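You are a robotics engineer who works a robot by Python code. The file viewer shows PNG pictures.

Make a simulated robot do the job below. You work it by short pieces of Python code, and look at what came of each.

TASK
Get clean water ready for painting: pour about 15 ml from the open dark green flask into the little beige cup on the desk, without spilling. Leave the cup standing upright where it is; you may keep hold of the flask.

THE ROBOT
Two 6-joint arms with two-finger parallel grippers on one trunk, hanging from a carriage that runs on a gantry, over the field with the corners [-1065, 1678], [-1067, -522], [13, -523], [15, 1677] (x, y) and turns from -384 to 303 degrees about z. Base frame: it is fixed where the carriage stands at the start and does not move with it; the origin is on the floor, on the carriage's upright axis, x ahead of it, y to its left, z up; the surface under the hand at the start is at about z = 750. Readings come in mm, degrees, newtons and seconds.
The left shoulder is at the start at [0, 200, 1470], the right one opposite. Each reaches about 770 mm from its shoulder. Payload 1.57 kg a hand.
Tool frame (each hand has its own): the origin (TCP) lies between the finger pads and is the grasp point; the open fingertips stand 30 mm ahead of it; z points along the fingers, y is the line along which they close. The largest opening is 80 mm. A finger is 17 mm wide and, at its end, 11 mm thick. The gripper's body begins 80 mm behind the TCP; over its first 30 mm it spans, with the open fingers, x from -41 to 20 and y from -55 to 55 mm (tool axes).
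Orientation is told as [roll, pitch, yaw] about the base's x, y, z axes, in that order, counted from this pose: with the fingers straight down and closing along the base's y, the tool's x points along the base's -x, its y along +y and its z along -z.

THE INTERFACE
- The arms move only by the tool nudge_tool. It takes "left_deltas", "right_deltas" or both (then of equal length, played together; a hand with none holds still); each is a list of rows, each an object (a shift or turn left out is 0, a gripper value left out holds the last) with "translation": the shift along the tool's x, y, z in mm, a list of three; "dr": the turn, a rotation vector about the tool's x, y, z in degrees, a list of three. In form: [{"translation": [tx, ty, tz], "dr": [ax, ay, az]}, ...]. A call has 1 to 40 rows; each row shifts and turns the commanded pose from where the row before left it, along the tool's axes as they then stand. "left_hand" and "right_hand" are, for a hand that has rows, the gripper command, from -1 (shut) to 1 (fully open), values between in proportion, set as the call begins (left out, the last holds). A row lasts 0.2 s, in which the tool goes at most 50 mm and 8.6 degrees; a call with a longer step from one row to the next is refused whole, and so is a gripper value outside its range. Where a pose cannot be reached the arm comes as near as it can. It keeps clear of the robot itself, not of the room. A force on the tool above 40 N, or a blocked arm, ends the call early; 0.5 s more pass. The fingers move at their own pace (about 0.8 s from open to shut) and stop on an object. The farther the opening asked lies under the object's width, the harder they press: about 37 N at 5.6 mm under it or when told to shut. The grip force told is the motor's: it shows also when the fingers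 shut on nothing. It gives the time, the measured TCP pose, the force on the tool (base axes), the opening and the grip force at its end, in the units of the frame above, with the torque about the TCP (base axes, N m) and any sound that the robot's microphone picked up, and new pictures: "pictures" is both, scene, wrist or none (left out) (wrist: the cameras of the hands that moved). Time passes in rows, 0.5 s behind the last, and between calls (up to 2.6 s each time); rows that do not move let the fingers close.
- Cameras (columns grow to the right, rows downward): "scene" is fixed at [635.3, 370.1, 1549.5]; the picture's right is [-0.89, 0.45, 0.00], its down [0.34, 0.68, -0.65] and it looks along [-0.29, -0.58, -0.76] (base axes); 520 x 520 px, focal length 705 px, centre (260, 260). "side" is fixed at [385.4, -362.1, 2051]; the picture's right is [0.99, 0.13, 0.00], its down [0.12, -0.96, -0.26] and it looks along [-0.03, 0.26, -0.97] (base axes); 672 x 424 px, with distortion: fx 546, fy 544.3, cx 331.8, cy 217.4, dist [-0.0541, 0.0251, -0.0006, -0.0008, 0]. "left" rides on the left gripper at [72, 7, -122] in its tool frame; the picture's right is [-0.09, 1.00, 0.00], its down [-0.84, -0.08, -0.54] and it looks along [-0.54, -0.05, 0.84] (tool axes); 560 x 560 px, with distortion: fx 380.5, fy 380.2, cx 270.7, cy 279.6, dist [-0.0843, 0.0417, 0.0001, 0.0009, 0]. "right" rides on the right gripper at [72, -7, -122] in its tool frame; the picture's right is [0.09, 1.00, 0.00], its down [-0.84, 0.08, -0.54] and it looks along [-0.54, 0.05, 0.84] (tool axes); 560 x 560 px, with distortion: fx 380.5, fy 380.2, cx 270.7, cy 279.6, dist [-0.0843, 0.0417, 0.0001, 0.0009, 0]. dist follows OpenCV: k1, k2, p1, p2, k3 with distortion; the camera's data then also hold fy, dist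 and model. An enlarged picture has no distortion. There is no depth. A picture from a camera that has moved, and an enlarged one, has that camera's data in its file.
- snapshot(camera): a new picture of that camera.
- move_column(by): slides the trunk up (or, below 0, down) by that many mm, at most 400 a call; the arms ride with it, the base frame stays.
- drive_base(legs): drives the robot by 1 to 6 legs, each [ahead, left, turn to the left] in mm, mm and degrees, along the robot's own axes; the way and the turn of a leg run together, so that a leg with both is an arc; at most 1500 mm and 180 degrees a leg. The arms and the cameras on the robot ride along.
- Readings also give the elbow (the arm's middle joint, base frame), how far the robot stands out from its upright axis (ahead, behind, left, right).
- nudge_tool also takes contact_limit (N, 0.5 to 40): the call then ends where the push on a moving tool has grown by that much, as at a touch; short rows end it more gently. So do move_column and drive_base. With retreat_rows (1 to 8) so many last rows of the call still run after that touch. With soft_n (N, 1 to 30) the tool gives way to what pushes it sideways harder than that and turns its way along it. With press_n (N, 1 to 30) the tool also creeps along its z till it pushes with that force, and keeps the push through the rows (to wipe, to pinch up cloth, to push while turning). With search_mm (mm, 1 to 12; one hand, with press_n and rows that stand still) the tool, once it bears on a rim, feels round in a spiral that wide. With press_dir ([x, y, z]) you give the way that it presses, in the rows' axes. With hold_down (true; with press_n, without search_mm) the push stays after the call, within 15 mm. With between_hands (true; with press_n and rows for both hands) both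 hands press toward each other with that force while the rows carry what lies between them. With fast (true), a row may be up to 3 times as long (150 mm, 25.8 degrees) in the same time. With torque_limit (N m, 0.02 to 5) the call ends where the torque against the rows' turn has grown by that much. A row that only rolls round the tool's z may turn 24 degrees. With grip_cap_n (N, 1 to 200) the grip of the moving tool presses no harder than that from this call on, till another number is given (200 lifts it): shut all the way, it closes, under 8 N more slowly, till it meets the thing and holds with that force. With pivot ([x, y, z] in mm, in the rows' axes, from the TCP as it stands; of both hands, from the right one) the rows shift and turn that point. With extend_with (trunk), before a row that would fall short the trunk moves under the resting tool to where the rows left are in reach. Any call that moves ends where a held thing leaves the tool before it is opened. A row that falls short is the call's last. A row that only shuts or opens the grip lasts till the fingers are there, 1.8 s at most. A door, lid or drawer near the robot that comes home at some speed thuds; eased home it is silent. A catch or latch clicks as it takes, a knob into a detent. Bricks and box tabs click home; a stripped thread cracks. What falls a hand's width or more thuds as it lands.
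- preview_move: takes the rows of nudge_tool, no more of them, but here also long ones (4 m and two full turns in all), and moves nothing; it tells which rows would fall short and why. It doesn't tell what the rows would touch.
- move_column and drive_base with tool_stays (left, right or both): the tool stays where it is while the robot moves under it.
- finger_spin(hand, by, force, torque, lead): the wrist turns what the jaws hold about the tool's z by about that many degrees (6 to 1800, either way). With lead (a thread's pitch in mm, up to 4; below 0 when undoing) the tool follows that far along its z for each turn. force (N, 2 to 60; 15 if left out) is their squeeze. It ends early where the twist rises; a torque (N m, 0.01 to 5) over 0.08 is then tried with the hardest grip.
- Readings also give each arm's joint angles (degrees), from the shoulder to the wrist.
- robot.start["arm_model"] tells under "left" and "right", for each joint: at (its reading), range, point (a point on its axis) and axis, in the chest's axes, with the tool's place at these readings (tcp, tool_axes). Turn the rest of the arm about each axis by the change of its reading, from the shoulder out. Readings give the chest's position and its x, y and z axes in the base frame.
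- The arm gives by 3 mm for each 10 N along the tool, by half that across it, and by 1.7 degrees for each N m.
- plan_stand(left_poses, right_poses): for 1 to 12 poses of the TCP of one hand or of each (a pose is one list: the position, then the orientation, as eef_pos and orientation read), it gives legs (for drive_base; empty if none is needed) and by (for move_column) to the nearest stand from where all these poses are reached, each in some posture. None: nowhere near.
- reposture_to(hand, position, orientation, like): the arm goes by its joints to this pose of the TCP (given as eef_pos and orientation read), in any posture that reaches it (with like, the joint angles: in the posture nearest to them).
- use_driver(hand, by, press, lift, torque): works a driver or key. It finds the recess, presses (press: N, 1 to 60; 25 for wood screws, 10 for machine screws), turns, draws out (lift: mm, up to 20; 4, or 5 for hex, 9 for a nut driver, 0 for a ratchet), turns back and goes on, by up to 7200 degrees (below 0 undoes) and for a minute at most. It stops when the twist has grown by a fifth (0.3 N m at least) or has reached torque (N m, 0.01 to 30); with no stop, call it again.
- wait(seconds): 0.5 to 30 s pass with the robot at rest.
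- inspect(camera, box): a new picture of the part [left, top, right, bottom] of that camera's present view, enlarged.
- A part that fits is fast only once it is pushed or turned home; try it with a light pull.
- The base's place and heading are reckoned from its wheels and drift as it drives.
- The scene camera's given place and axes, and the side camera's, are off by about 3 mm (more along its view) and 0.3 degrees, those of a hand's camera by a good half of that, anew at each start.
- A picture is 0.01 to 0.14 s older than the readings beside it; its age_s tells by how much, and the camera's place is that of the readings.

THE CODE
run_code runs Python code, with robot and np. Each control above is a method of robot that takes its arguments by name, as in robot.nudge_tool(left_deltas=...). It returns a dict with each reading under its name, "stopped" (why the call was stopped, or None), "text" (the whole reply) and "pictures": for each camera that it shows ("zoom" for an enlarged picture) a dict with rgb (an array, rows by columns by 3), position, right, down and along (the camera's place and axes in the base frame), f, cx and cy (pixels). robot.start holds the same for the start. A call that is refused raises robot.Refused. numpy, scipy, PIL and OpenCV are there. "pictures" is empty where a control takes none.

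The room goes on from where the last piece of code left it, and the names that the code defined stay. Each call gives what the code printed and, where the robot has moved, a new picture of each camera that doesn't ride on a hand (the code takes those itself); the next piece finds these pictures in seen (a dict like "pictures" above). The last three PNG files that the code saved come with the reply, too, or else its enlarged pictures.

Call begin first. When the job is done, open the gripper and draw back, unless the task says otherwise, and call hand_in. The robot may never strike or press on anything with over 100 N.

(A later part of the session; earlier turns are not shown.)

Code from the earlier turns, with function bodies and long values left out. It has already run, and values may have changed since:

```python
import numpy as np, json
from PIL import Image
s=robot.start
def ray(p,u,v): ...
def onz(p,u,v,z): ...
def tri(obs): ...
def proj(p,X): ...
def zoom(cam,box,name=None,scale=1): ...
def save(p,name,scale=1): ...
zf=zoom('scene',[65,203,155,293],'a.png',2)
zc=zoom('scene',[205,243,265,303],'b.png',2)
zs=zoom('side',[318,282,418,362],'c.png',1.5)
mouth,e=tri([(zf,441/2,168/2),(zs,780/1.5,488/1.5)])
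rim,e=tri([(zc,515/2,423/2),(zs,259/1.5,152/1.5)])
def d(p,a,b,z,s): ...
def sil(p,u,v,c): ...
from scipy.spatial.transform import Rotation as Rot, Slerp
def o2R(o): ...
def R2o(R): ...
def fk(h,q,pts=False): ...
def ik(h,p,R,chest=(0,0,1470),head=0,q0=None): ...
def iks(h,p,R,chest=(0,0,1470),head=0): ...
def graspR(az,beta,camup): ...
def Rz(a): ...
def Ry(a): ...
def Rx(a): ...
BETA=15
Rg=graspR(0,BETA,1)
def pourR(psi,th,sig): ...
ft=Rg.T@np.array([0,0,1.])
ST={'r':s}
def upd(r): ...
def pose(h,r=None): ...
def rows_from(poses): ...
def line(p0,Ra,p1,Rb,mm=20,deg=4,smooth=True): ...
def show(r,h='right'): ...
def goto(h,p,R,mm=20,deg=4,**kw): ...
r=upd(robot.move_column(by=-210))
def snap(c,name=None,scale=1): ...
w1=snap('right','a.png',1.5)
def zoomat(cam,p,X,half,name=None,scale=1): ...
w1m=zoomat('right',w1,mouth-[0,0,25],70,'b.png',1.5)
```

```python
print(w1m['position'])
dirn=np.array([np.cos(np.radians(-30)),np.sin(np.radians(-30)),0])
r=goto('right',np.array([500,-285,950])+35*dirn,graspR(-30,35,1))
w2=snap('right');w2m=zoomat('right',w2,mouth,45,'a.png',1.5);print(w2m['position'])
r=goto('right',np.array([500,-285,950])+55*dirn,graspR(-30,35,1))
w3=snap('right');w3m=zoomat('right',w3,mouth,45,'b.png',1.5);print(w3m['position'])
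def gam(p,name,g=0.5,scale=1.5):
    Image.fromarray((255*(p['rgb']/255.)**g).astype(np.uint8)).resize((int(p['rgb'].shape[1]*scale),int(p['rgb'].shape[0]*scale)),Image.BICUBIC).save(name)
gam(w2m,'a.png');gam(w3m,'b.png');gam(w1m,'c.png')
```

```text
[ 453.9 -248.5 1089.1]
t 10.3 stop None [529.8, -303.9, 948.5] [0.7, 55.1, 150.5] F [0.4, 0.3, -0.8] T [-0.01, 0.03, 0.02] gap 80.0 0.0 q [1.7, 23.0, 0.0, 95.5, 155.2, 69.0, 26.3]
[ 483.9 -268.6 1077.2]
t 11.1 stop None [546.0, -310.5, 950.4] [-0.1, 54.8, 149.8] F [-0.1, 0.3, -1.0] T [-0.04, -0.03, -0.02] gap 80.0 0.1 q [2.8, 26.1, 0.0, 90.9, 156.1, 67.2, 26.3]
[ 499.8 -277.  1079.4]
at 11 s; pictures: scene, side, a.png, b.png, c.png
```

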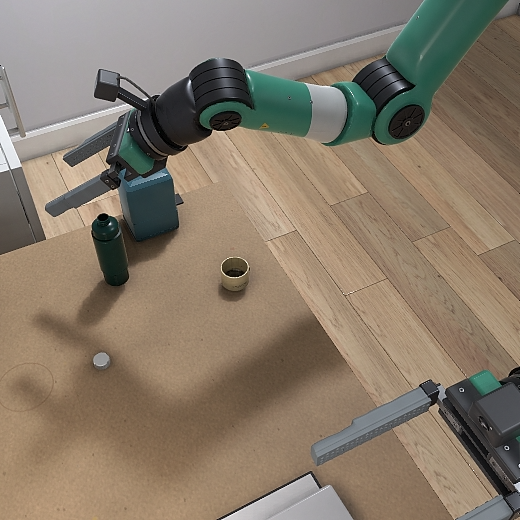

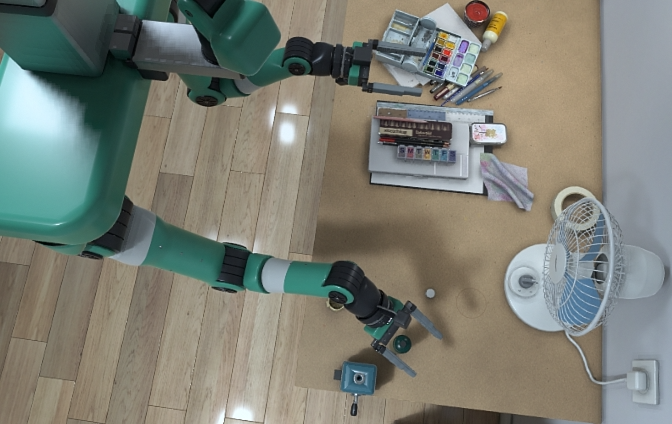

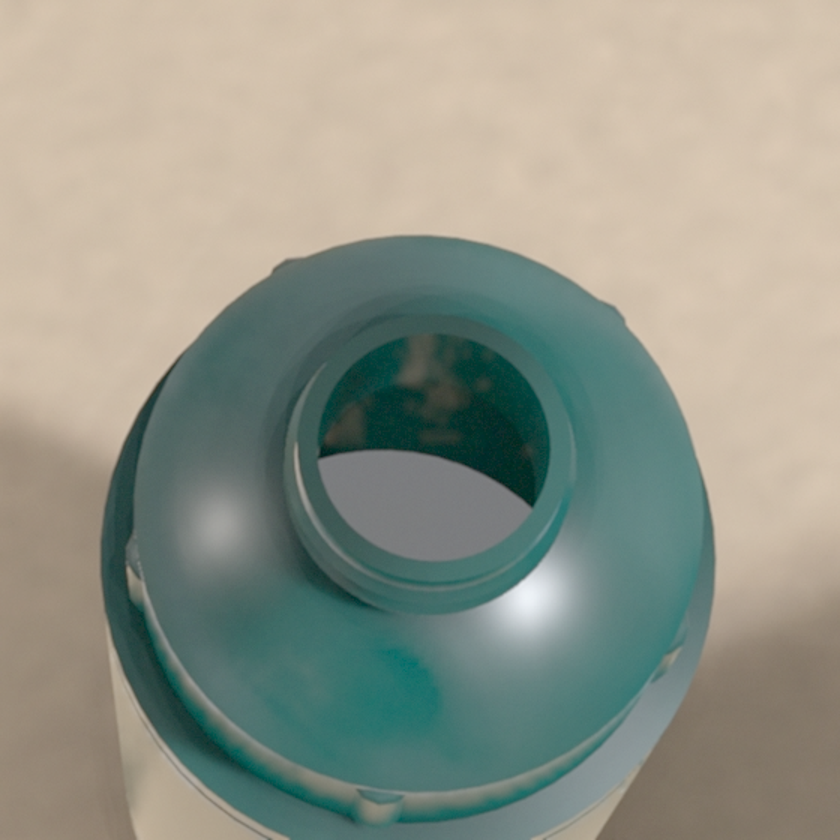

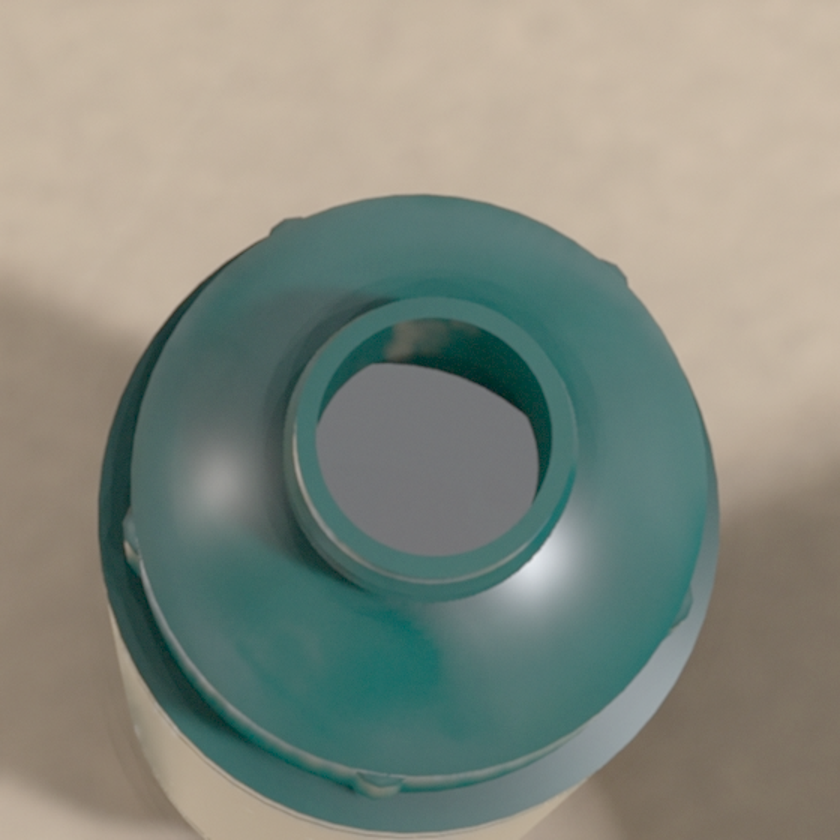

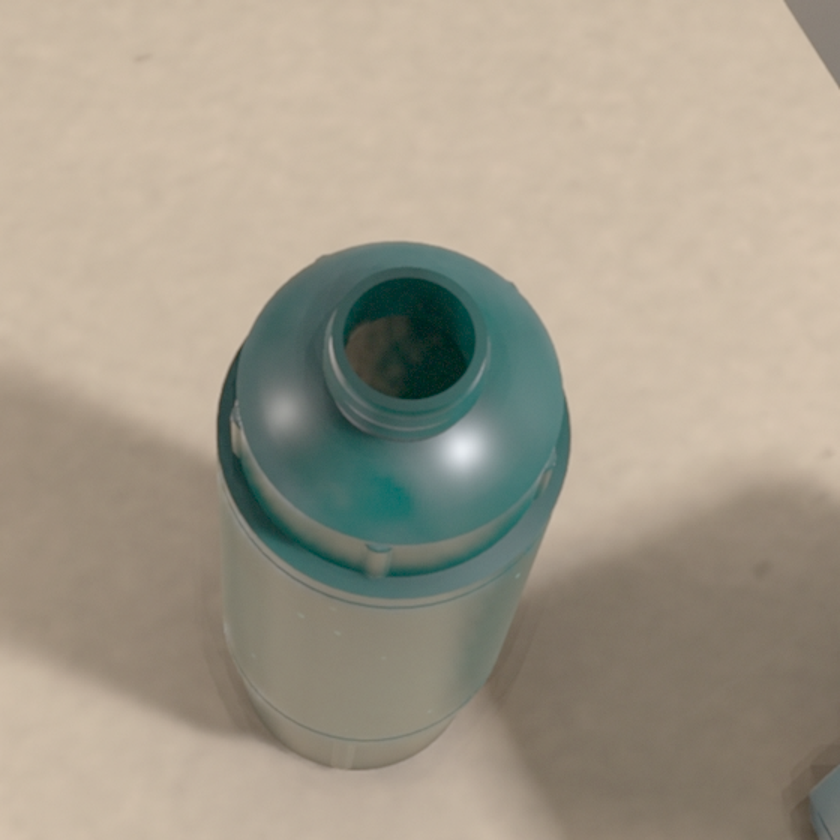

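```python
m2,e=tri([(w1m,409/1.5,338/1.5),(w2m,434/1.5,447/1.5),(w3m,434/1.5,436/1.5)]);print(m2,e)
m3,e=tri([(w1m,409/1.5,338/1.5),(w2m,434/1.5,447/1.5),(w3m,434/1.5,436/1.5),(zf,441/2,168/2),(zs,780/1.5,488/1.5)]);print(m3,e)
for p,c,pts in [(w2m,(434,447),[(320,457),(385,449),(450,460),(500,482),(533,505)]),(w3m,(434,436),[(375,363),(430,367),(480,385),(522,411)])]:
    cm=onz(p,c[0]/1.5,c[1]/1.5,878.5);print('centre',cm)
    for z in (790,800,810,820,830):
        print(z,[round(float(np.linalg.norm(onz(p,u/1.5,v/1.5,z)[:2]-cm[:2])),1) for u,v in pts])
print('mouth ID',d(w3m,(316,436),(552,436),878.5,1.5),'OD',d(w3m,(297,436),(571,436),878.5,1.5),'body',d(w3m,(132,485),(707,485),864,1.5),'sleeve',d(w3m,(99,515),(719,515),853,1.5))
```

```text
[ 526.65 -301.62  879.99] [2.32, 1.23, 1.16]
[ 527.48 -302.22  878.17] [2.37, 1.41, 1.18, 0.69, 1.95]
centre [ 526.13 -302.78  878.5 ]
790 [23.0, 23.4, 23.5, 23.3, 23.1]
800 [20.5, 20.7, 20.8, 20.7, 20.6]
810 [18.0, 18.1, 18.1, 18.1, 18.1]
820 [15.6, 15.4, 15.4, 15.5, 15.7]
830 [13.2, 12.8, 12.7, 12.9, 13.3]
centre [ 526.52 -302.92  878.5 ]
790 [21.6, 21.8, 21.7, 21.5]
800 [19.6, 19.8, 19.7, 19.6]
810 [17.7, 17.7, 17.6, 17.6]
820 [15.7, 15.7, 15.6, 15.6]
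830 [13.8, 13.7, 13.6, 13.7]
mouth ID 13.48261214362286 OD 15.653574259037468 body 35.01792510099337 sleeve 39.544300090879396
at 11 s; pictures: none, as the robot has not moved
```

```python
CH=(0,0,1260)
q=ST['r']['right_joint angles']
for p,R in [([400,-232,940],graspR(-30,25,1)),([388,-226,855],graspR(-30,25,1)),([343,-200,830],graspR(-30,15,1))]:
    q,e=ik('right',p,R,CH,0,q);print(q,e)
r=goto('right',[400,-232,940],graspR(-30,25,1))
r=goto('right',[388,-226,855],graspR(-30,25,1))
c1=snap('right','a.png');c1z=zoomat('right',c1,rim-[0,0,8],60,'b.png',1.5)
```

```text
[-17.29  -4.35   0.   122.02 134.74  69.63  43.96] 1.4985332880050863e-13
[-19.66  -8.7    0.   105.46 125.28  57.81  63.44] 2.666594561030901e-13
[-34.96 -13.47   0.    94.55 102.39  63.64  92.66] 1.5122540536791863e-13
t 14.1 stop None [401.6, -232.6, 940.0] [0.1, 65.1, 150.2] F [-0.3, -0.9, -0.3] T [-0.01, -0.02, -0.01] gap 80.0 0.1 q [-16.8, -4.2, 0.0, 121.5, 135.0, 68.9, 43.8]
t 16.0 stop None [388.7, -227.3, 853.2] [0.0, 65.1, 150.2] F [0.3, 0.3, 0.0] T [0.01, 0.0, 0.01] gap 80.0 0.1 q [-19.3, -8.9, 0.0, 105.3, 125.3, 57.2, 63.4]
at 16 s; pictures: scene, side, a.png, b.png
```

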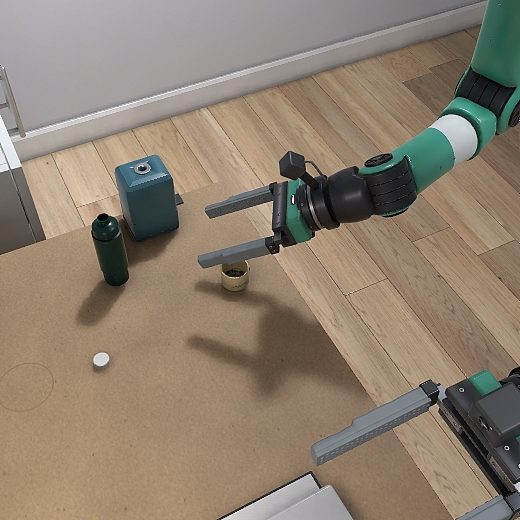

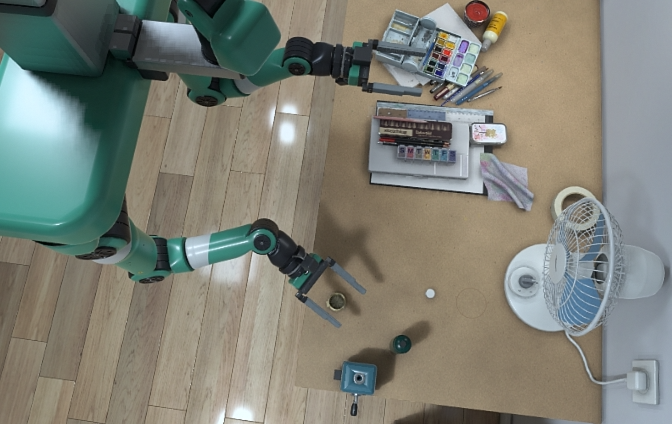

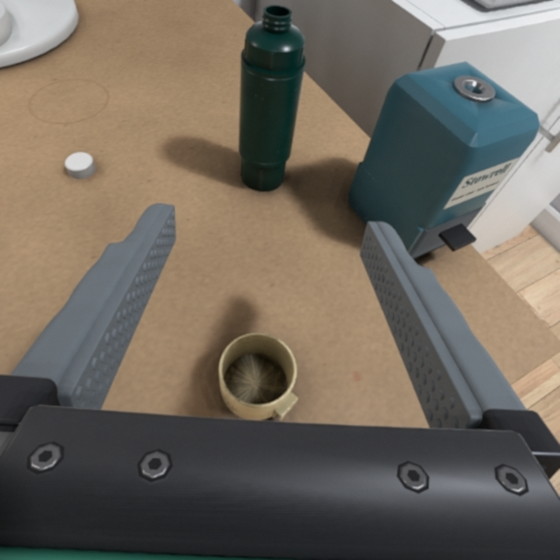

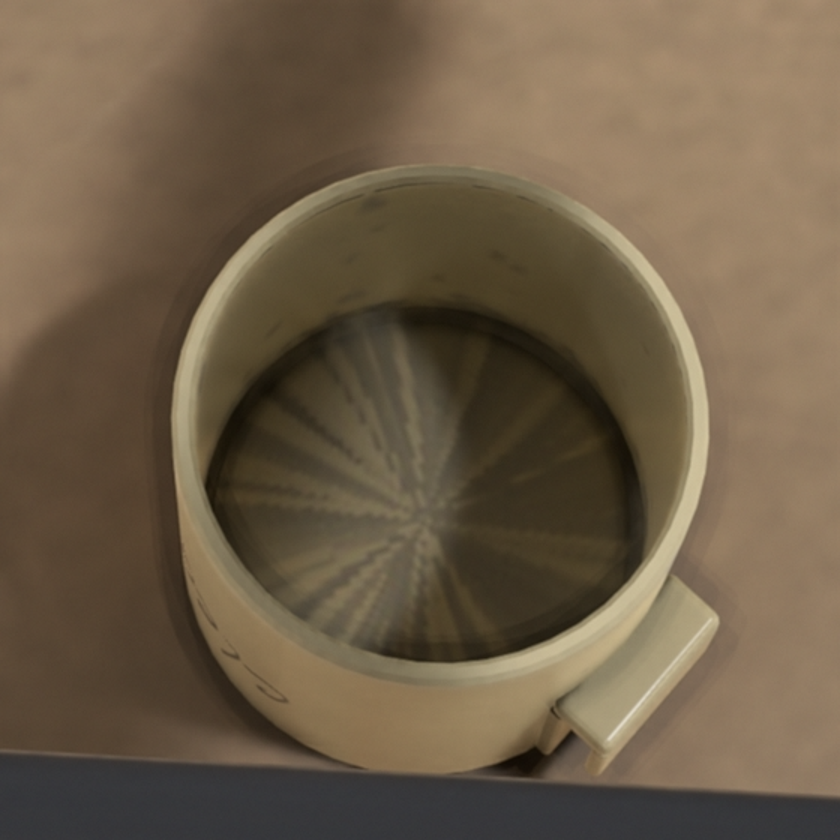

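```python
c1f=zoomat('right',c1,mouth,45,'c.png',1.5)
r=goto('right',[335,-195,835],graspR(-30,15,1))
c2=snap('right');c2z=zoomat('right',c2,rim-[0,0,8],60,'a.png',1.5)
c2f=zoomat('right',c2,mouth-[0,0,60],110,'b.png',1.5)
```

```text
t 17.3 stop None [333.3, -195.4, 837.3] [-1.6, 74.7, 148.1] F [-0.3, -0.6, -0.1] T [0.01, -0.01, 0.01] gap 80.0 0.2 q [-37.8, -14.6, 0.0, 97.6, 103.6, 66.9, 91.7]
at 17 s; pictures: scene, side, c.png, a.png, b.png
```

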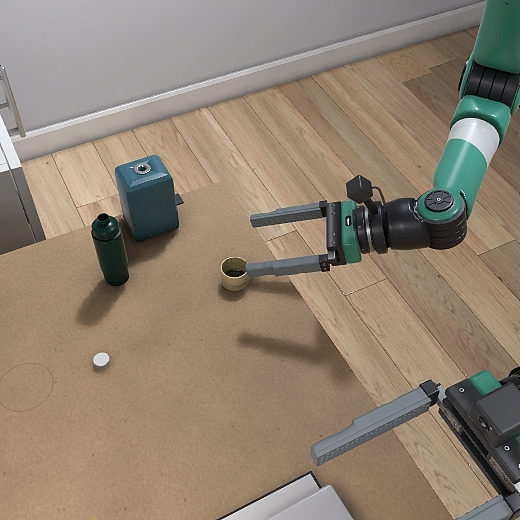

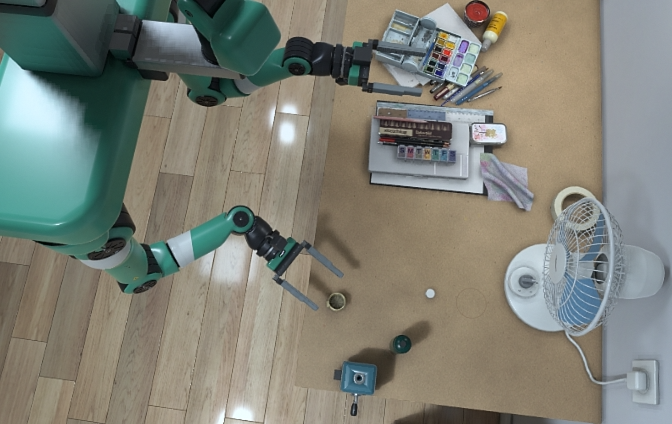

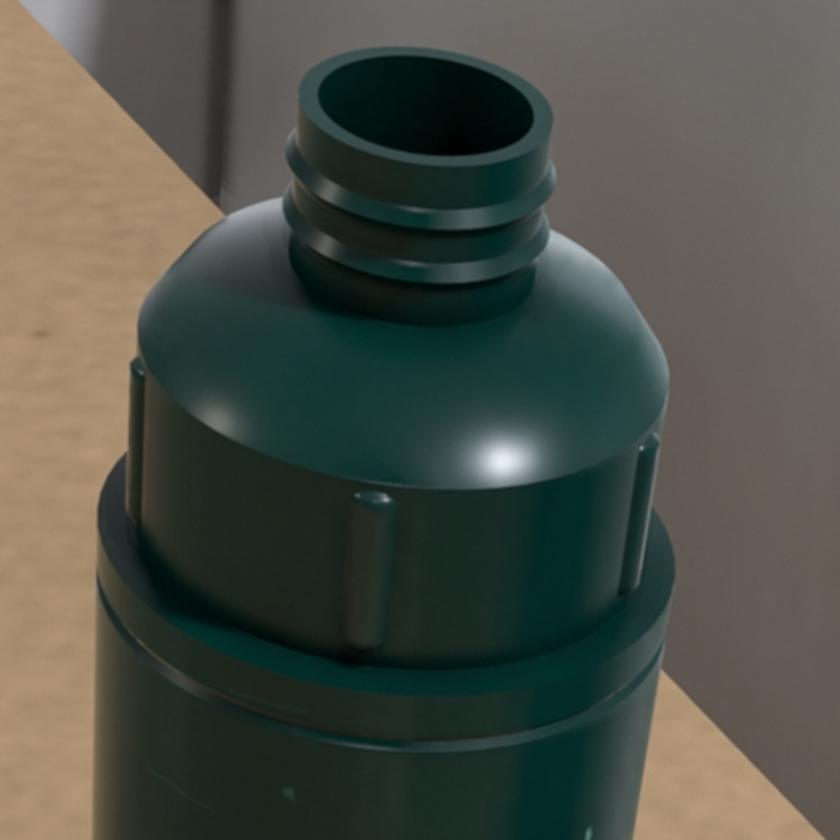

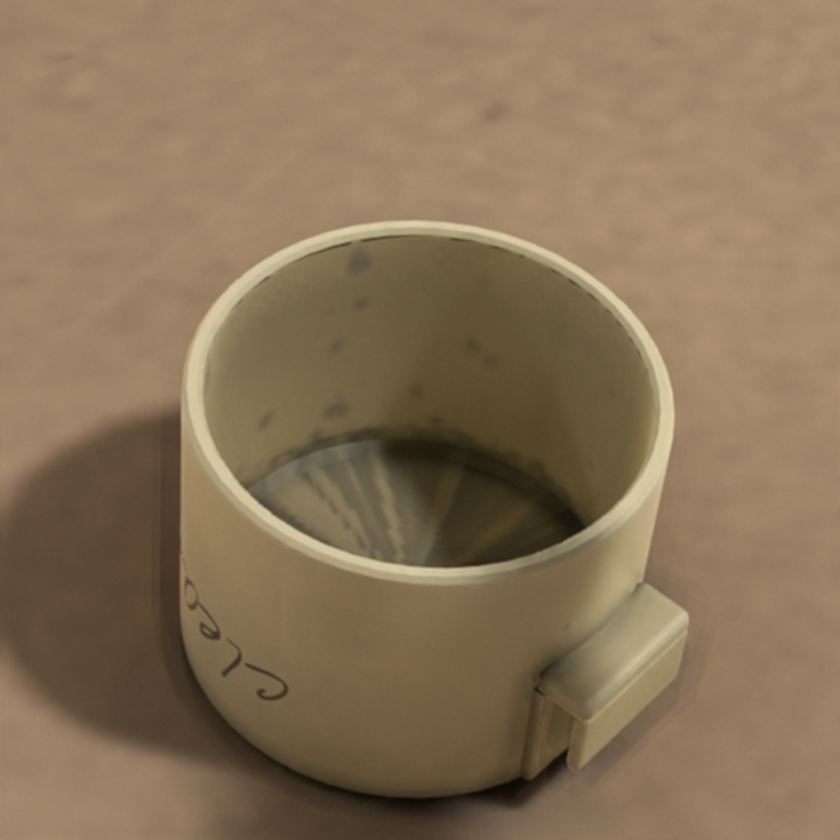

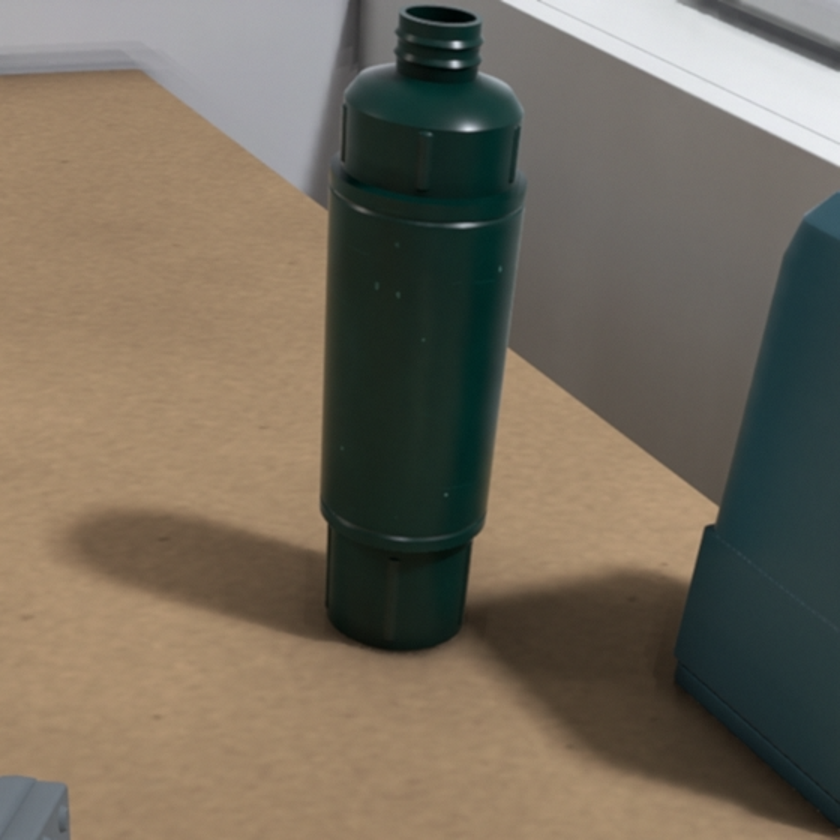

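```python
mo=[(w1m,409/1.5,338/1.5),(w2m,434/1.5,447/1.5),(w3m,434/1.5,436/1.5),(c1f,426/1.5,105/1.5),(c2f,441/1.5,16/1.5)]
print('mouth wrist',tri(mo))
print('rim wrist',tri([(c1z,440/1.5,418/1.5),(c2z,428/1.5,393/1.5)]))
print('rim all',tri([(c1z,440/1.5,418/1.5),(c2z,428/1.5,393/1.5),(zc,515/2,423/2),(zs,259/1.5,152/1.5)]))
print('floor centre',tri([(c1z,424/1.5,517/1.5),(zs,259/1.5,160/1.5),(zc,522/2,640/2)][:2]))
def fitc(p,pts,z,s):
    P=np.array([onz(p,u/s,v/s,z)[:2] for u,v in pts])
    A=np.c_[2*P,np.ones(len(P))];x=np.linalg.lstsq(A,(P**2).sum(1),rcond=None)[0]
    r=np.sqrt(x[2]+x[0]**2+x[1]**2);return x[:2],round(r,2),np.round(np.linalg.norm(P-x[:2],axis=1)-r,2)
in1=[(192,420),(220,305),(300,217),(430,181),(560,213),(660,310),(691,420),(660,545),(570,630),(450,662),(330,637),(225,535)]
in2=[(203,390),(225,310),(310,252),(420,236),(540,263),(630,335),(659,415),(630,495),(540,553),(440,568),(320,541),(230,470)]
for z in (778,780,782,784):
    print(z,fitc(c1z,in1,z,1.5)[:2],fitc(c2z,in2,z,1.5)[:2])
Z=781
for p,sc,pin,pts,base in [(c1z,1.5,in1,[(207,485),(250,385),(330,322),(420,306),(520,328),(600,395),(645,500)],[(300,742)]),(c2z,1.5,in2,[(248,482),(310,445),(390,436),(480,450),(550,485)],[(420,798),(300,775),(220,715)])]:
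    c=fitc(p,pin,Z,sc)[0]
    for z in (750,752,754,756): print('floor',z,[round(float(np.linalg.norm(onz(p,u/sc,v/sc,z)[:2]-c)),1) for u,v in pts],[round(float(np.linalg.norm(onz(p,u/sc,v/sc,z)[:2]-c)),1) for u,v in base])
c=fitc(c1z,in1,Z,1.5)[0]
print('floor centre on axis',sil(c1z,424/1.5,517/1.5,np.r_[c,0]))
mw=tri(mo)[0]
for uv in [(399,20),(481,22),(397,68),(479,72),(343,103),(524,112),(331,178),(527,185),(321,510),(485,520),(327,605),(463,615)]:
    print(uv,sil(c2f,uv[0]/1.5,uv[1]/1.5,mw))
```

```text
mouth wrist (array([ 527.43, -302.19,  876.76]), [2.35, 1.28, 1.17, 0.89, 0.97])
rim wrist (array([ 375.52, -220.01,  780.09]), [0.48, 0.48])
rim all (array([ 376.88, -220.72,  779.45]), [1.38, 0.79, 1.57, 2.71])
floor centre (array([ 378.43, -220.71,  747.37]), [1.74, 1.74])
778 (array([ 376.36, -221.36]), np.float64(18.99)) (array([ 377.39, -220.88]), np.float64(18.86))
780 (array([ 375.8 , -220.95]), np.float64(18.8)) (array([ 375.83, -219.88]), np.float64(18.63))
782 (array([ 375.24, -220.54]), np.float64(18.6)) (array([ 374.26, -218.87]), np.float64(18.39))
784 (array([ 374.68, -220.13]), np.float64(18.4)) (array([ 372.7 , -217.86]), np.float64(18.16))
floor 750 [18.8, 19.7, 20.2, 20.1, 20.1, 19.7, 19.4] [20.0]
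floor 752 [18.6, 19.2, 19.5, 19.3, 19.3, 19.1, 19.1] [20.4]
floor 754 [18.5, 18.7, 18.9, 18.5, 18.6, 18.5, 18.7] [20.8]
floor 756 [18.3, 18.3, 18.2, 17.8, 17.8, 17.9, 18.4] [21.2]
floor 750 [21.9, 23.1, 22.8, 22.7, 22.2] [18.6, 18.9, 19.4]
floor 752 [20.7, 21.4, 21.1, 20.9, 20.7] [20.0, 20.2, 20.2]
floor 754 [19.5, 19.9, 19.3, 19.2, 19.2] [21.3, 21.4, 21.0]
floor 756 [18.4, 18.3, 17.5, 17.4, 17.8] [22.7, 22.7, 22.0]
floor centre on axis (np.float64(0.1), np.float64(753.7))
(399, 20) (np.float64(8.6), np.float64(874.9))
(481, 22) (np.float64(6.9), np.float64(875.9))
(397, 68) (np.float64(8.4), np.float64(867.3))
(479, 72) (np.float64(7.4), np.float64(868.0))
(343, 103) (np.float64(18.6), np.float64(860.8))
(524, 112) (np.float64(16.9), np.float64(862.5))
(331, 178) (np.float64(20.5), np.float64(847.8))
(527, 185) (np.float64(19.2), np.float64(850.1))
(321, 510) (np.float64(20.5), np.float64(777.7))
(485, 520) (np.float64(19.0), np.float64(778.9))
(327, 605) (np.float64(18.3), np.float64(752.6))
(463, 615) (np.float64(16.4), np.float64(753.1))
at 17 s; pictures: none, as the robot has not moved
```

```python
CUP=np.array([376.0,-220.4,780.0]);FL=np.array([527.3,-302.4,877.0])
RG=graspR(-30,15,1)
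G=np.array([FL[0],FL[1],820])-12*RG[:,2]
r=goto('right',G-60*RG[:,2],RG,right_hand=0.6)
def settle(h,p,R,n=1,**kw):
    for i in range(n):
        p0,Ra=pose(h)
        rows=rows_from([(p0,Ra),(np.array(p,float),R)])+[{}]
        r=upd(robot.nudge_tool(**{h+'_deltas':rows},**kw))
    show(r,h);p0,Ra=pose(h);print('err',p0-p,Rot.from_matrix(Ra@R.T).as_rotvec(degrees=True));return r
p0,Ra=pose('right');print('err',p0-(G-60*RG[:,2]),Rot.from_matrix(Ra@RG.T).as_rotvec(degrees=True))
g1=snap('right','a.png',1.5)
print(proj(g1,[FL,FL-[0,0,57],FL-[0,0,125]])*1.5)
print(proj(g1,[p0+Ra@np.array([0,y,30]) for y in (-r['right_finger_gap']/2,0,r['right_finger_gap']/2)])*1.5)
```

```text
t 20.1 stop None [467.9, -269.4, 838.1] [0.1, 74.7, 150.4] F [0.0, -0.7, -0.1] T [-0.01, 0.03, 0.0] gap 63.8 0.1 q [-7.8, 3.8, 0.0, 79.0, 105.5, 37.6, 82.0]
err [ 0.83 -1.77 -0.53] [0.13 0.27 0.3 ]
[[427.16 132.52]
 [408.29 296.75]
 [393.85 423.83]]
[[302.2  338.48]
 [411.24 347.5 ]
 [518.3  356.77]]
at 20 s; pictures: scene, side, a.png
```

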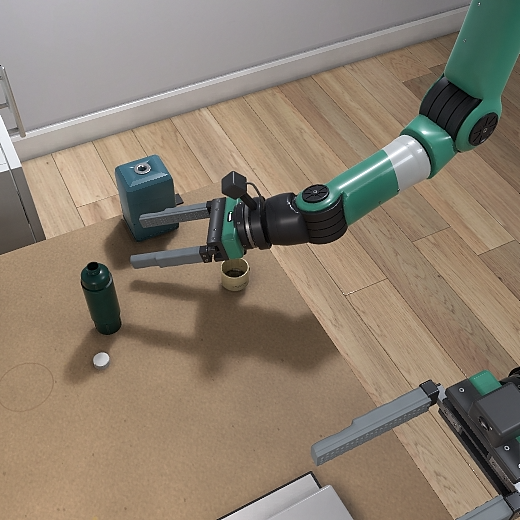

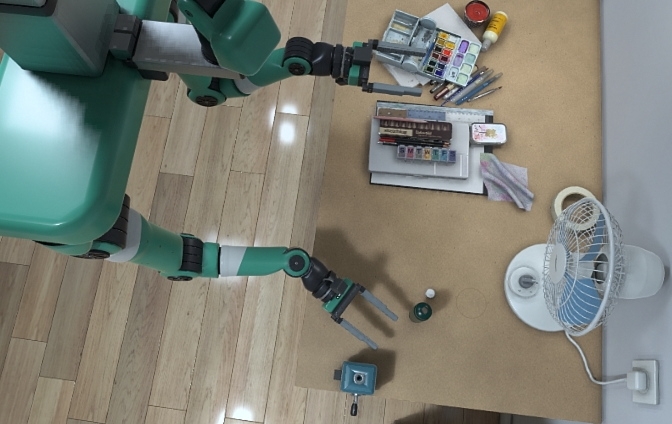

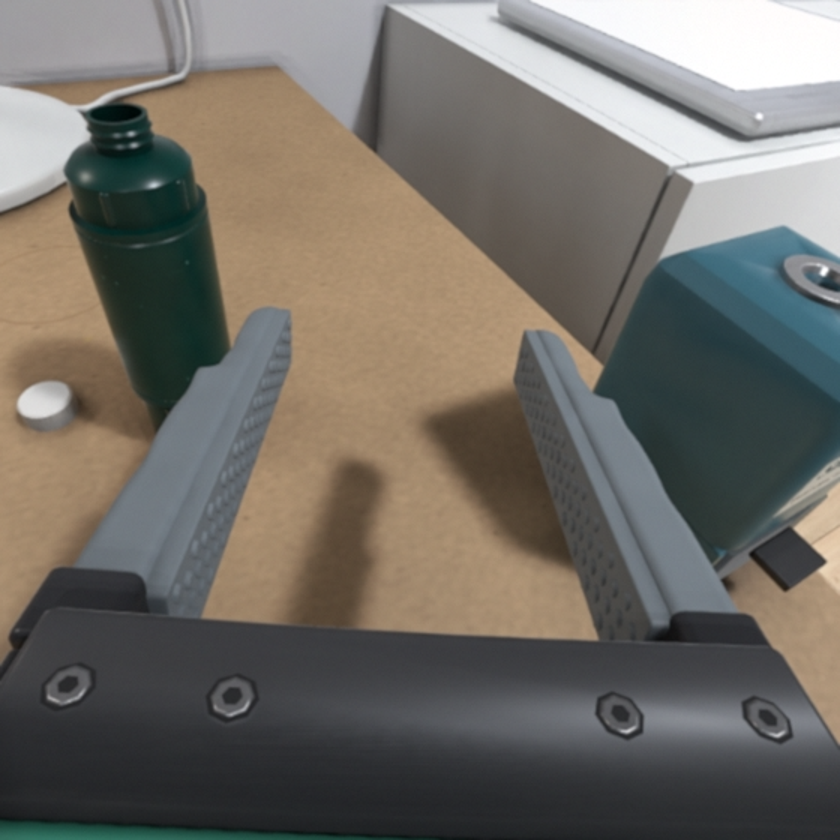

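```python
print(r['text'])
z1=zoom('scene',[50,230,170,350])
r=upd(robot.wait(seconds=3));print(r['text'])
z2=zoom('scene',[50,230,170,350],'a.png',1.5)
print('diff',np.abs(z1['rgb'].astype(int)-z2['rgb']).mean())
z3=zoom('side',[318,275,458,375],'b.png',1.5)
g2=snap('right');g2z=zoom('right',[0,50,260,310],'c.png',1.5)
```

```text
t: 20.1
left_eef_pos: [466.9, 228.5, 1060.3]
left_orientation: [-3.9, -88.1, 3.9]
left_contact_force: [-0.1, 0.6, -0.3]
left_torque: [0.02, -0.05, 0.01]
left_finger_gap: 80.1
left_gripper_force: 0.1
left_joint angles: [7.1, 0.0, 0.0, 125.6, 11.7, -38.2, -9.4]
left_elbow: [36.6, 201.1, 956.0]
right_eef_pos: [467.9, -269.4, 838.1]
right_orientation: [0.1, 74.7, 150.4]
right_contact_force: [0.0, -0.7, -0.1]
right_torque: [-0.01, 0.03, 0.0]
right_finger_gap: 63.8
right_gripper_force: 0.1
right_joint angles: [-7.8, 3.8, 0.0, 79.0, 105.5, 37.6, 82.0]
right_elbow: [52.6, -193.1, 962.5]
right joints allow a turn about the tool's z of: [90.0, -250.0]
trunk travel left (down, up): [-339.0, 297.0]
robot x, y, heading: [2.4, 0.6, -0.1]
stands out: [517.0, 94.0, 285.0, 322.0]
chest position: [0.1, 0.2, 1260.2]
chest axes: [[1.0, 0.0, 0.0001], [0.0, 1.0, 0.0], [-0.0001, 0.0, 1.0]]
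t: 23.1
left_eef_pos: [466.8, 228.5, 1060.3]
left_orientation: [-3.9, -88.1, 3.9]
left_contact_force: [0.7, -0.1, 0.1]
left_mean force: [-0.04, -0.08, 0.0]
left_torque: [-0.02, 0.0, -0.01]
left_finger_gap: 80.1
left_gripper_force: 0.1
left_joint angles: [7.1, 0.0, 0.0, 125.6, 11.7, -38.2, -9.4]
left_elbow: [36.6, 201.1, 956.0]
right_eef_pos: [467.6, -269.4, 837.9]
right_orientation: [0.1, 74.7, 150.4]
right_contact_force: [-0.4, 0.2, 0.2]
right_mean force: [0.01, -0.1, -0.06]
right_torque: [-0.01, 0.0, 0.06]
right_finger_gap: 63.8
right_gripper_force: 0.0
right_joint angles: [-7.8, 3.8, 0.0, 79.0, 105.6, 37.6, 82.0]
right_elbow: [52.6, -193.1, 962.5]
trunk travel left (down, up): [-339.0, 297.0]
robot x, y, heading: [2.4, 0.6, -0.1]
stands out: [517.0, 94.0, 285.0, 322.0]
chest position: [0.0, 0.2, 1260.2]
chest axes: [[1.0, 0.0, 0.0], [0.0, 1.0, 0.0], [0.0, 0.0, 1.0]]
diff 0.8701466962524654
at 23 s; pictures: scene, side, a.png, b.png, c.png
```

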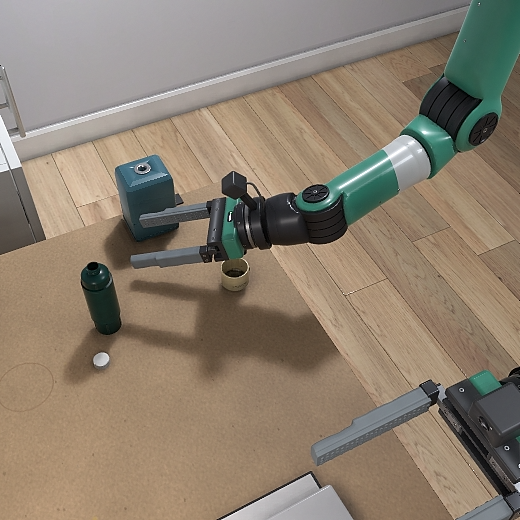

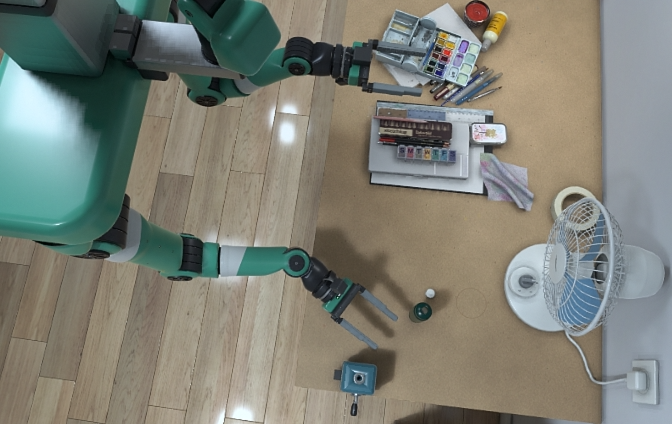

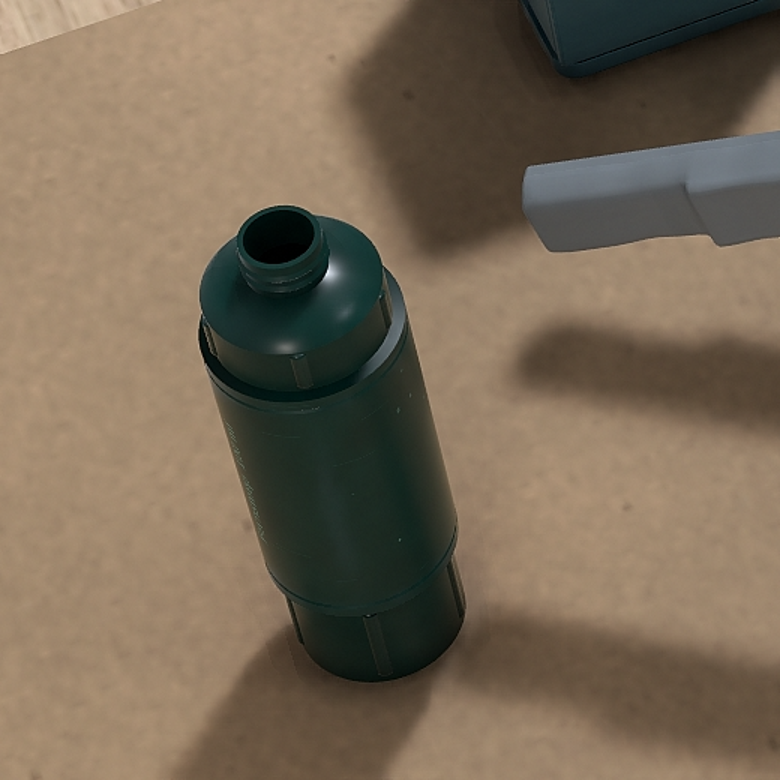

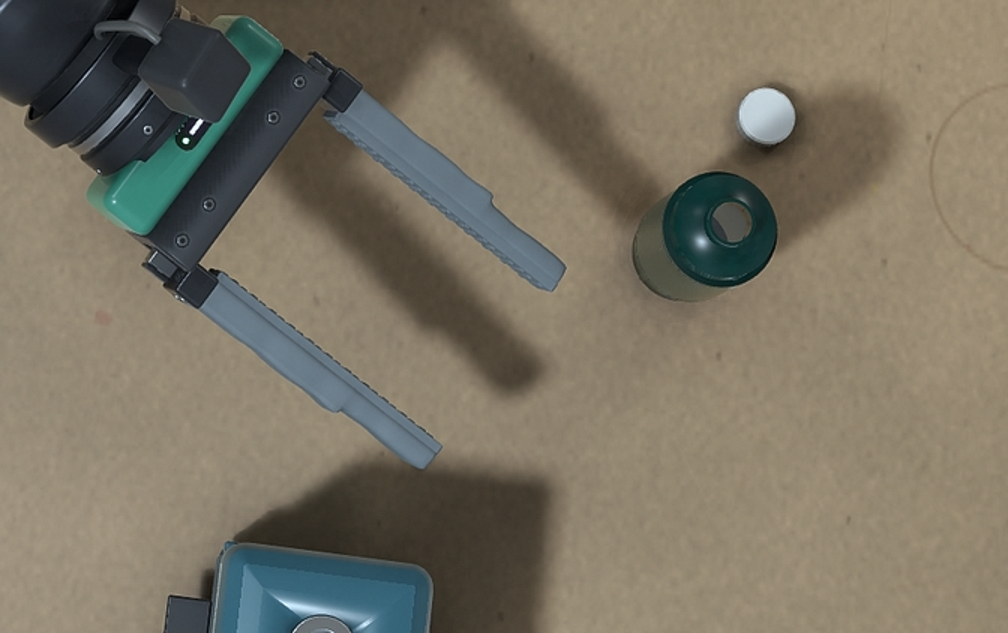

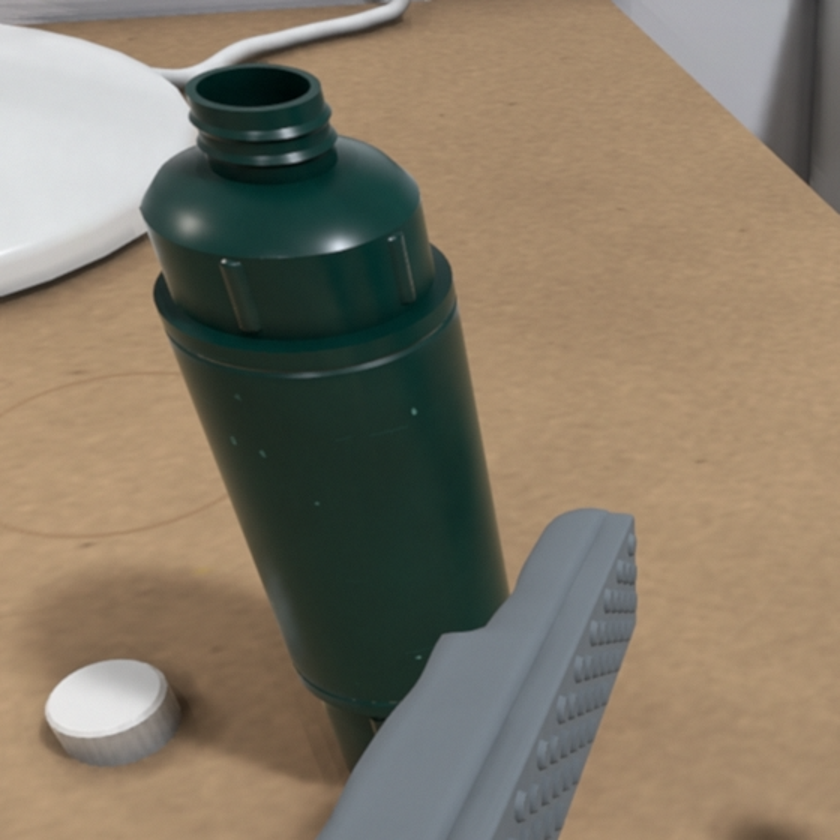

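```python
print(tri([(z2,279/1.5,237/1.5),(z3,731/1.5,222/1.5)]))
mN,e=tri([(z2,279/1.5,237/1.5),(z3,731/1.5,222/1.5),(g2z,255/1.5,87/1.5)]);print(mN,e)
print('wrist only',onz(g2z,255/1.5,87/1.5,877))
print('cap',onz(z3,767/1.5,116/1.5,764.3))
q=ST['r']['right_joint angles']
for az in (-30,-20,-15):
    Rr=graspR(az,15,1)
    for dd in (72,12):
        qq,e=ik('right',np.array([mN[0],mN[1],820])-dd*Rr[:,2],Rr,CH,0,q);print(az,dd,qq,round(e,1))
    qq,e=ik('right',np.array([mN[0],mN[1],880])-12*Rr[:,2],Rr,CH,0,q);print(az,'lift',qq,round(e,1))
```

```text
(array([ 566.65, -227.13,  878.84]), [1.22, 1.22])
[ 566.62 -226.81  877.19] [1.59, 1.54, 1.49]
wrist only [ 564.27 -225.52  877.  ]
cap [ 595.92 -173.08  764.3 ]
-30 72 [-20.06  16.03   0.    62.03  99.58  48.69  92.84] 0.0
-30 12 [-13.32  30.81   0.    32.43  82.66  41.93 113.54] 0.0
-30 lift [-13.32  22.53   0.    62.97 107.02  43.88  80.71] 0.0
-20 72 [-13.43   8.57   0.    72.71 104.1   33.27  82.98] 0.0
-20 12 [ -8.27  22.19   0.    48.06  84.52  27.36 104.09] 0.0
-20 lift [ -8.27  17.12   0.    71.5  117.51  31.05  66.63] 0.0
-15 72 [ -9.23   6.05   0.    76.02 108.79  24.76  76.1 ] 0.0
-15 12 [ -5.3   19.83   0.    51.99  83.72  19.7  102.14] 0.0
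-15 lift [ -5.3   15.33   0.    74.19 126.84  24.76  55.95] 0.0
at 23 s; pictures: none, as the robot has not moved
```

```python
FL=np.array([565.5,-226.3,877.0])
p0,Ra=pose('right')
r=goto('right',p0-25*Ra[:,2],Ra)
RG=graspR(-22,15,1)
G=np.array([FL[0],FL[1],820])-12*RG[:,2]
r=goto('right',G-75*RG[:,2],RG)
p0,Ra=pose('right');print('err',p0-(G-75*RG[:,2]),Rot.from_matrix(Ra@RG.T).as_rotvec(degrees=True))
g1=snap('right','a.png',1.5)
print(proj(g1,[FL,FL-[0,0,57],FL-[0,0,125]])*1.5)
g1z=zoomat('right',g1,FL,45,'b.png',1.5);print(proj(g1z,FL)*1.5)
```

```text
t 23.8 stop None [447.2, -256.4, 843.1] [0.1, 74.6, 150.4] F [0.8, -0.1, 0.3] T [-0.02, -0.02, -0.02] gap 63.8 0.0 q [-11.2, -0.2, 0.0, 85.0, 107.3, 41.4, 80.2]
t 25.4 stop None [488.5, -192.6, 842.8] [0.5, 75.6, 158.5] F [0.0, -0.4, 0.0] T [-0.01, 0.01, 0.01] gap 63.8 0.0 q [-17.4, 7.2, 0.0, 75.1, 103.4, 39.3, 84.4]
err [0.92 2.22 0.28] [-0.34 -0.51  0.02]
[[430.04 128.96]
 [411.93 283.14]
 [397.5  407.13]]
[[416.1  424.68]]
at 25 s; pictures: scene, side, a.png, b.png
```

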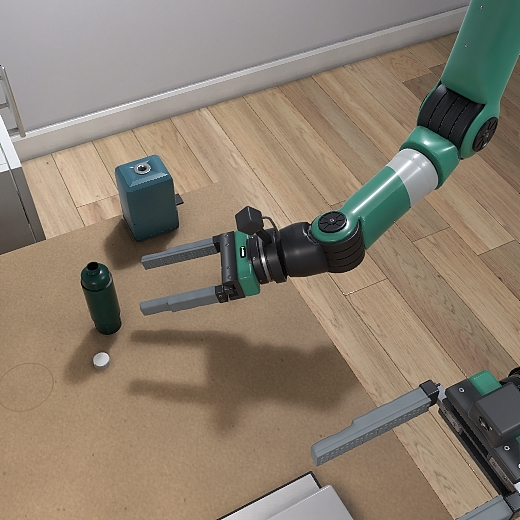

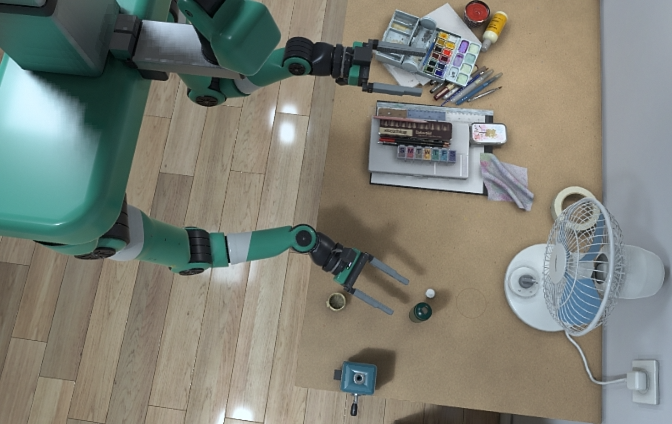

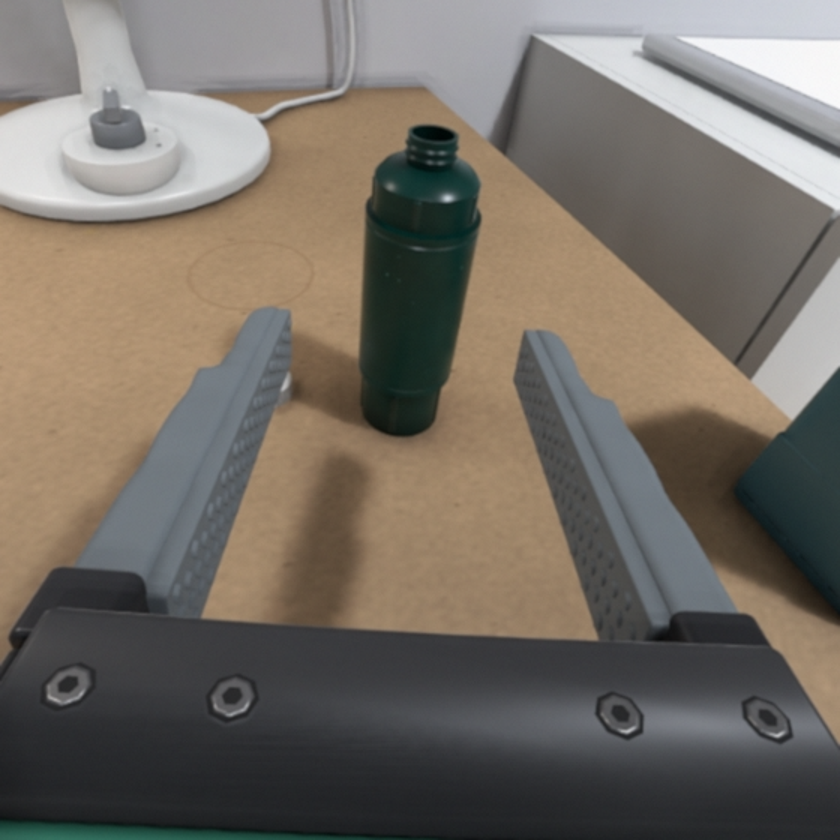

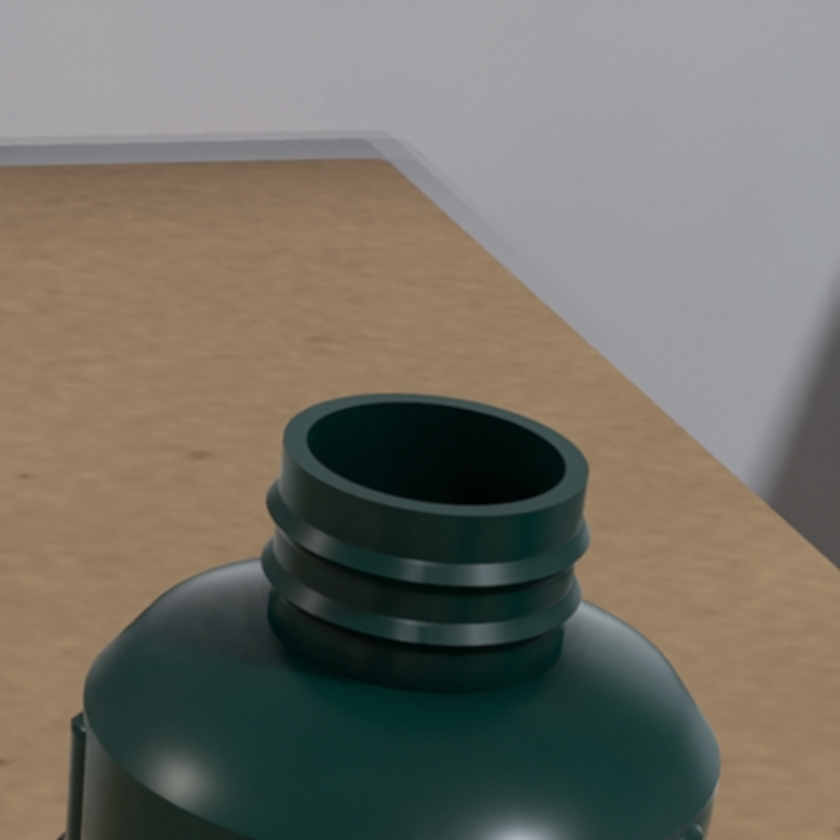

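```python
print(tri([(g1z,436/1.5,453/1.5),(g2z,255/1.5,87/1.5)]))
FL=np.array([565.0,-226.8,876.5])
G=np.array([FL[0],FL[1],820])-12*RG[:,2]
r=goto('right',G,RG,mm=10,contact_limit=4)
p0,Ra=pose('right');print('err',p0-G,Rot.from_matrix(Ra@RG.T).as_rotvec(degrees=True))
g3=snap('right','a.png',1.5)
print(proj(g3,[FL,FL-[0,0,57],FL-[0,0,125]])*1.5)
z3=zoom('side',[360,270,460,345],'b.png',1.5)
```

```text
(array([ 560.47, -225.23,  877.95]), [0.37, 0.37])
t 29.1 stop None [553.3, -221.4, 823.8] [0.6, 75.1, 158.4] F [0.0, -0.9, -1.4] T [0.0, -0.01, -0.04] gap 63.8 0.0 q [-9.5, 22.5, 0.0, 47.5, 85.5, 30.5, 104.1]
err [-0.95  1.06  0.69] [-0.18 -0.04 -0.18]
[[433.01 159.18]
 [406.14 370.67]
 [388.52 510.68]]
at 29 s; pictures: scene, side, a.png, b.png
```

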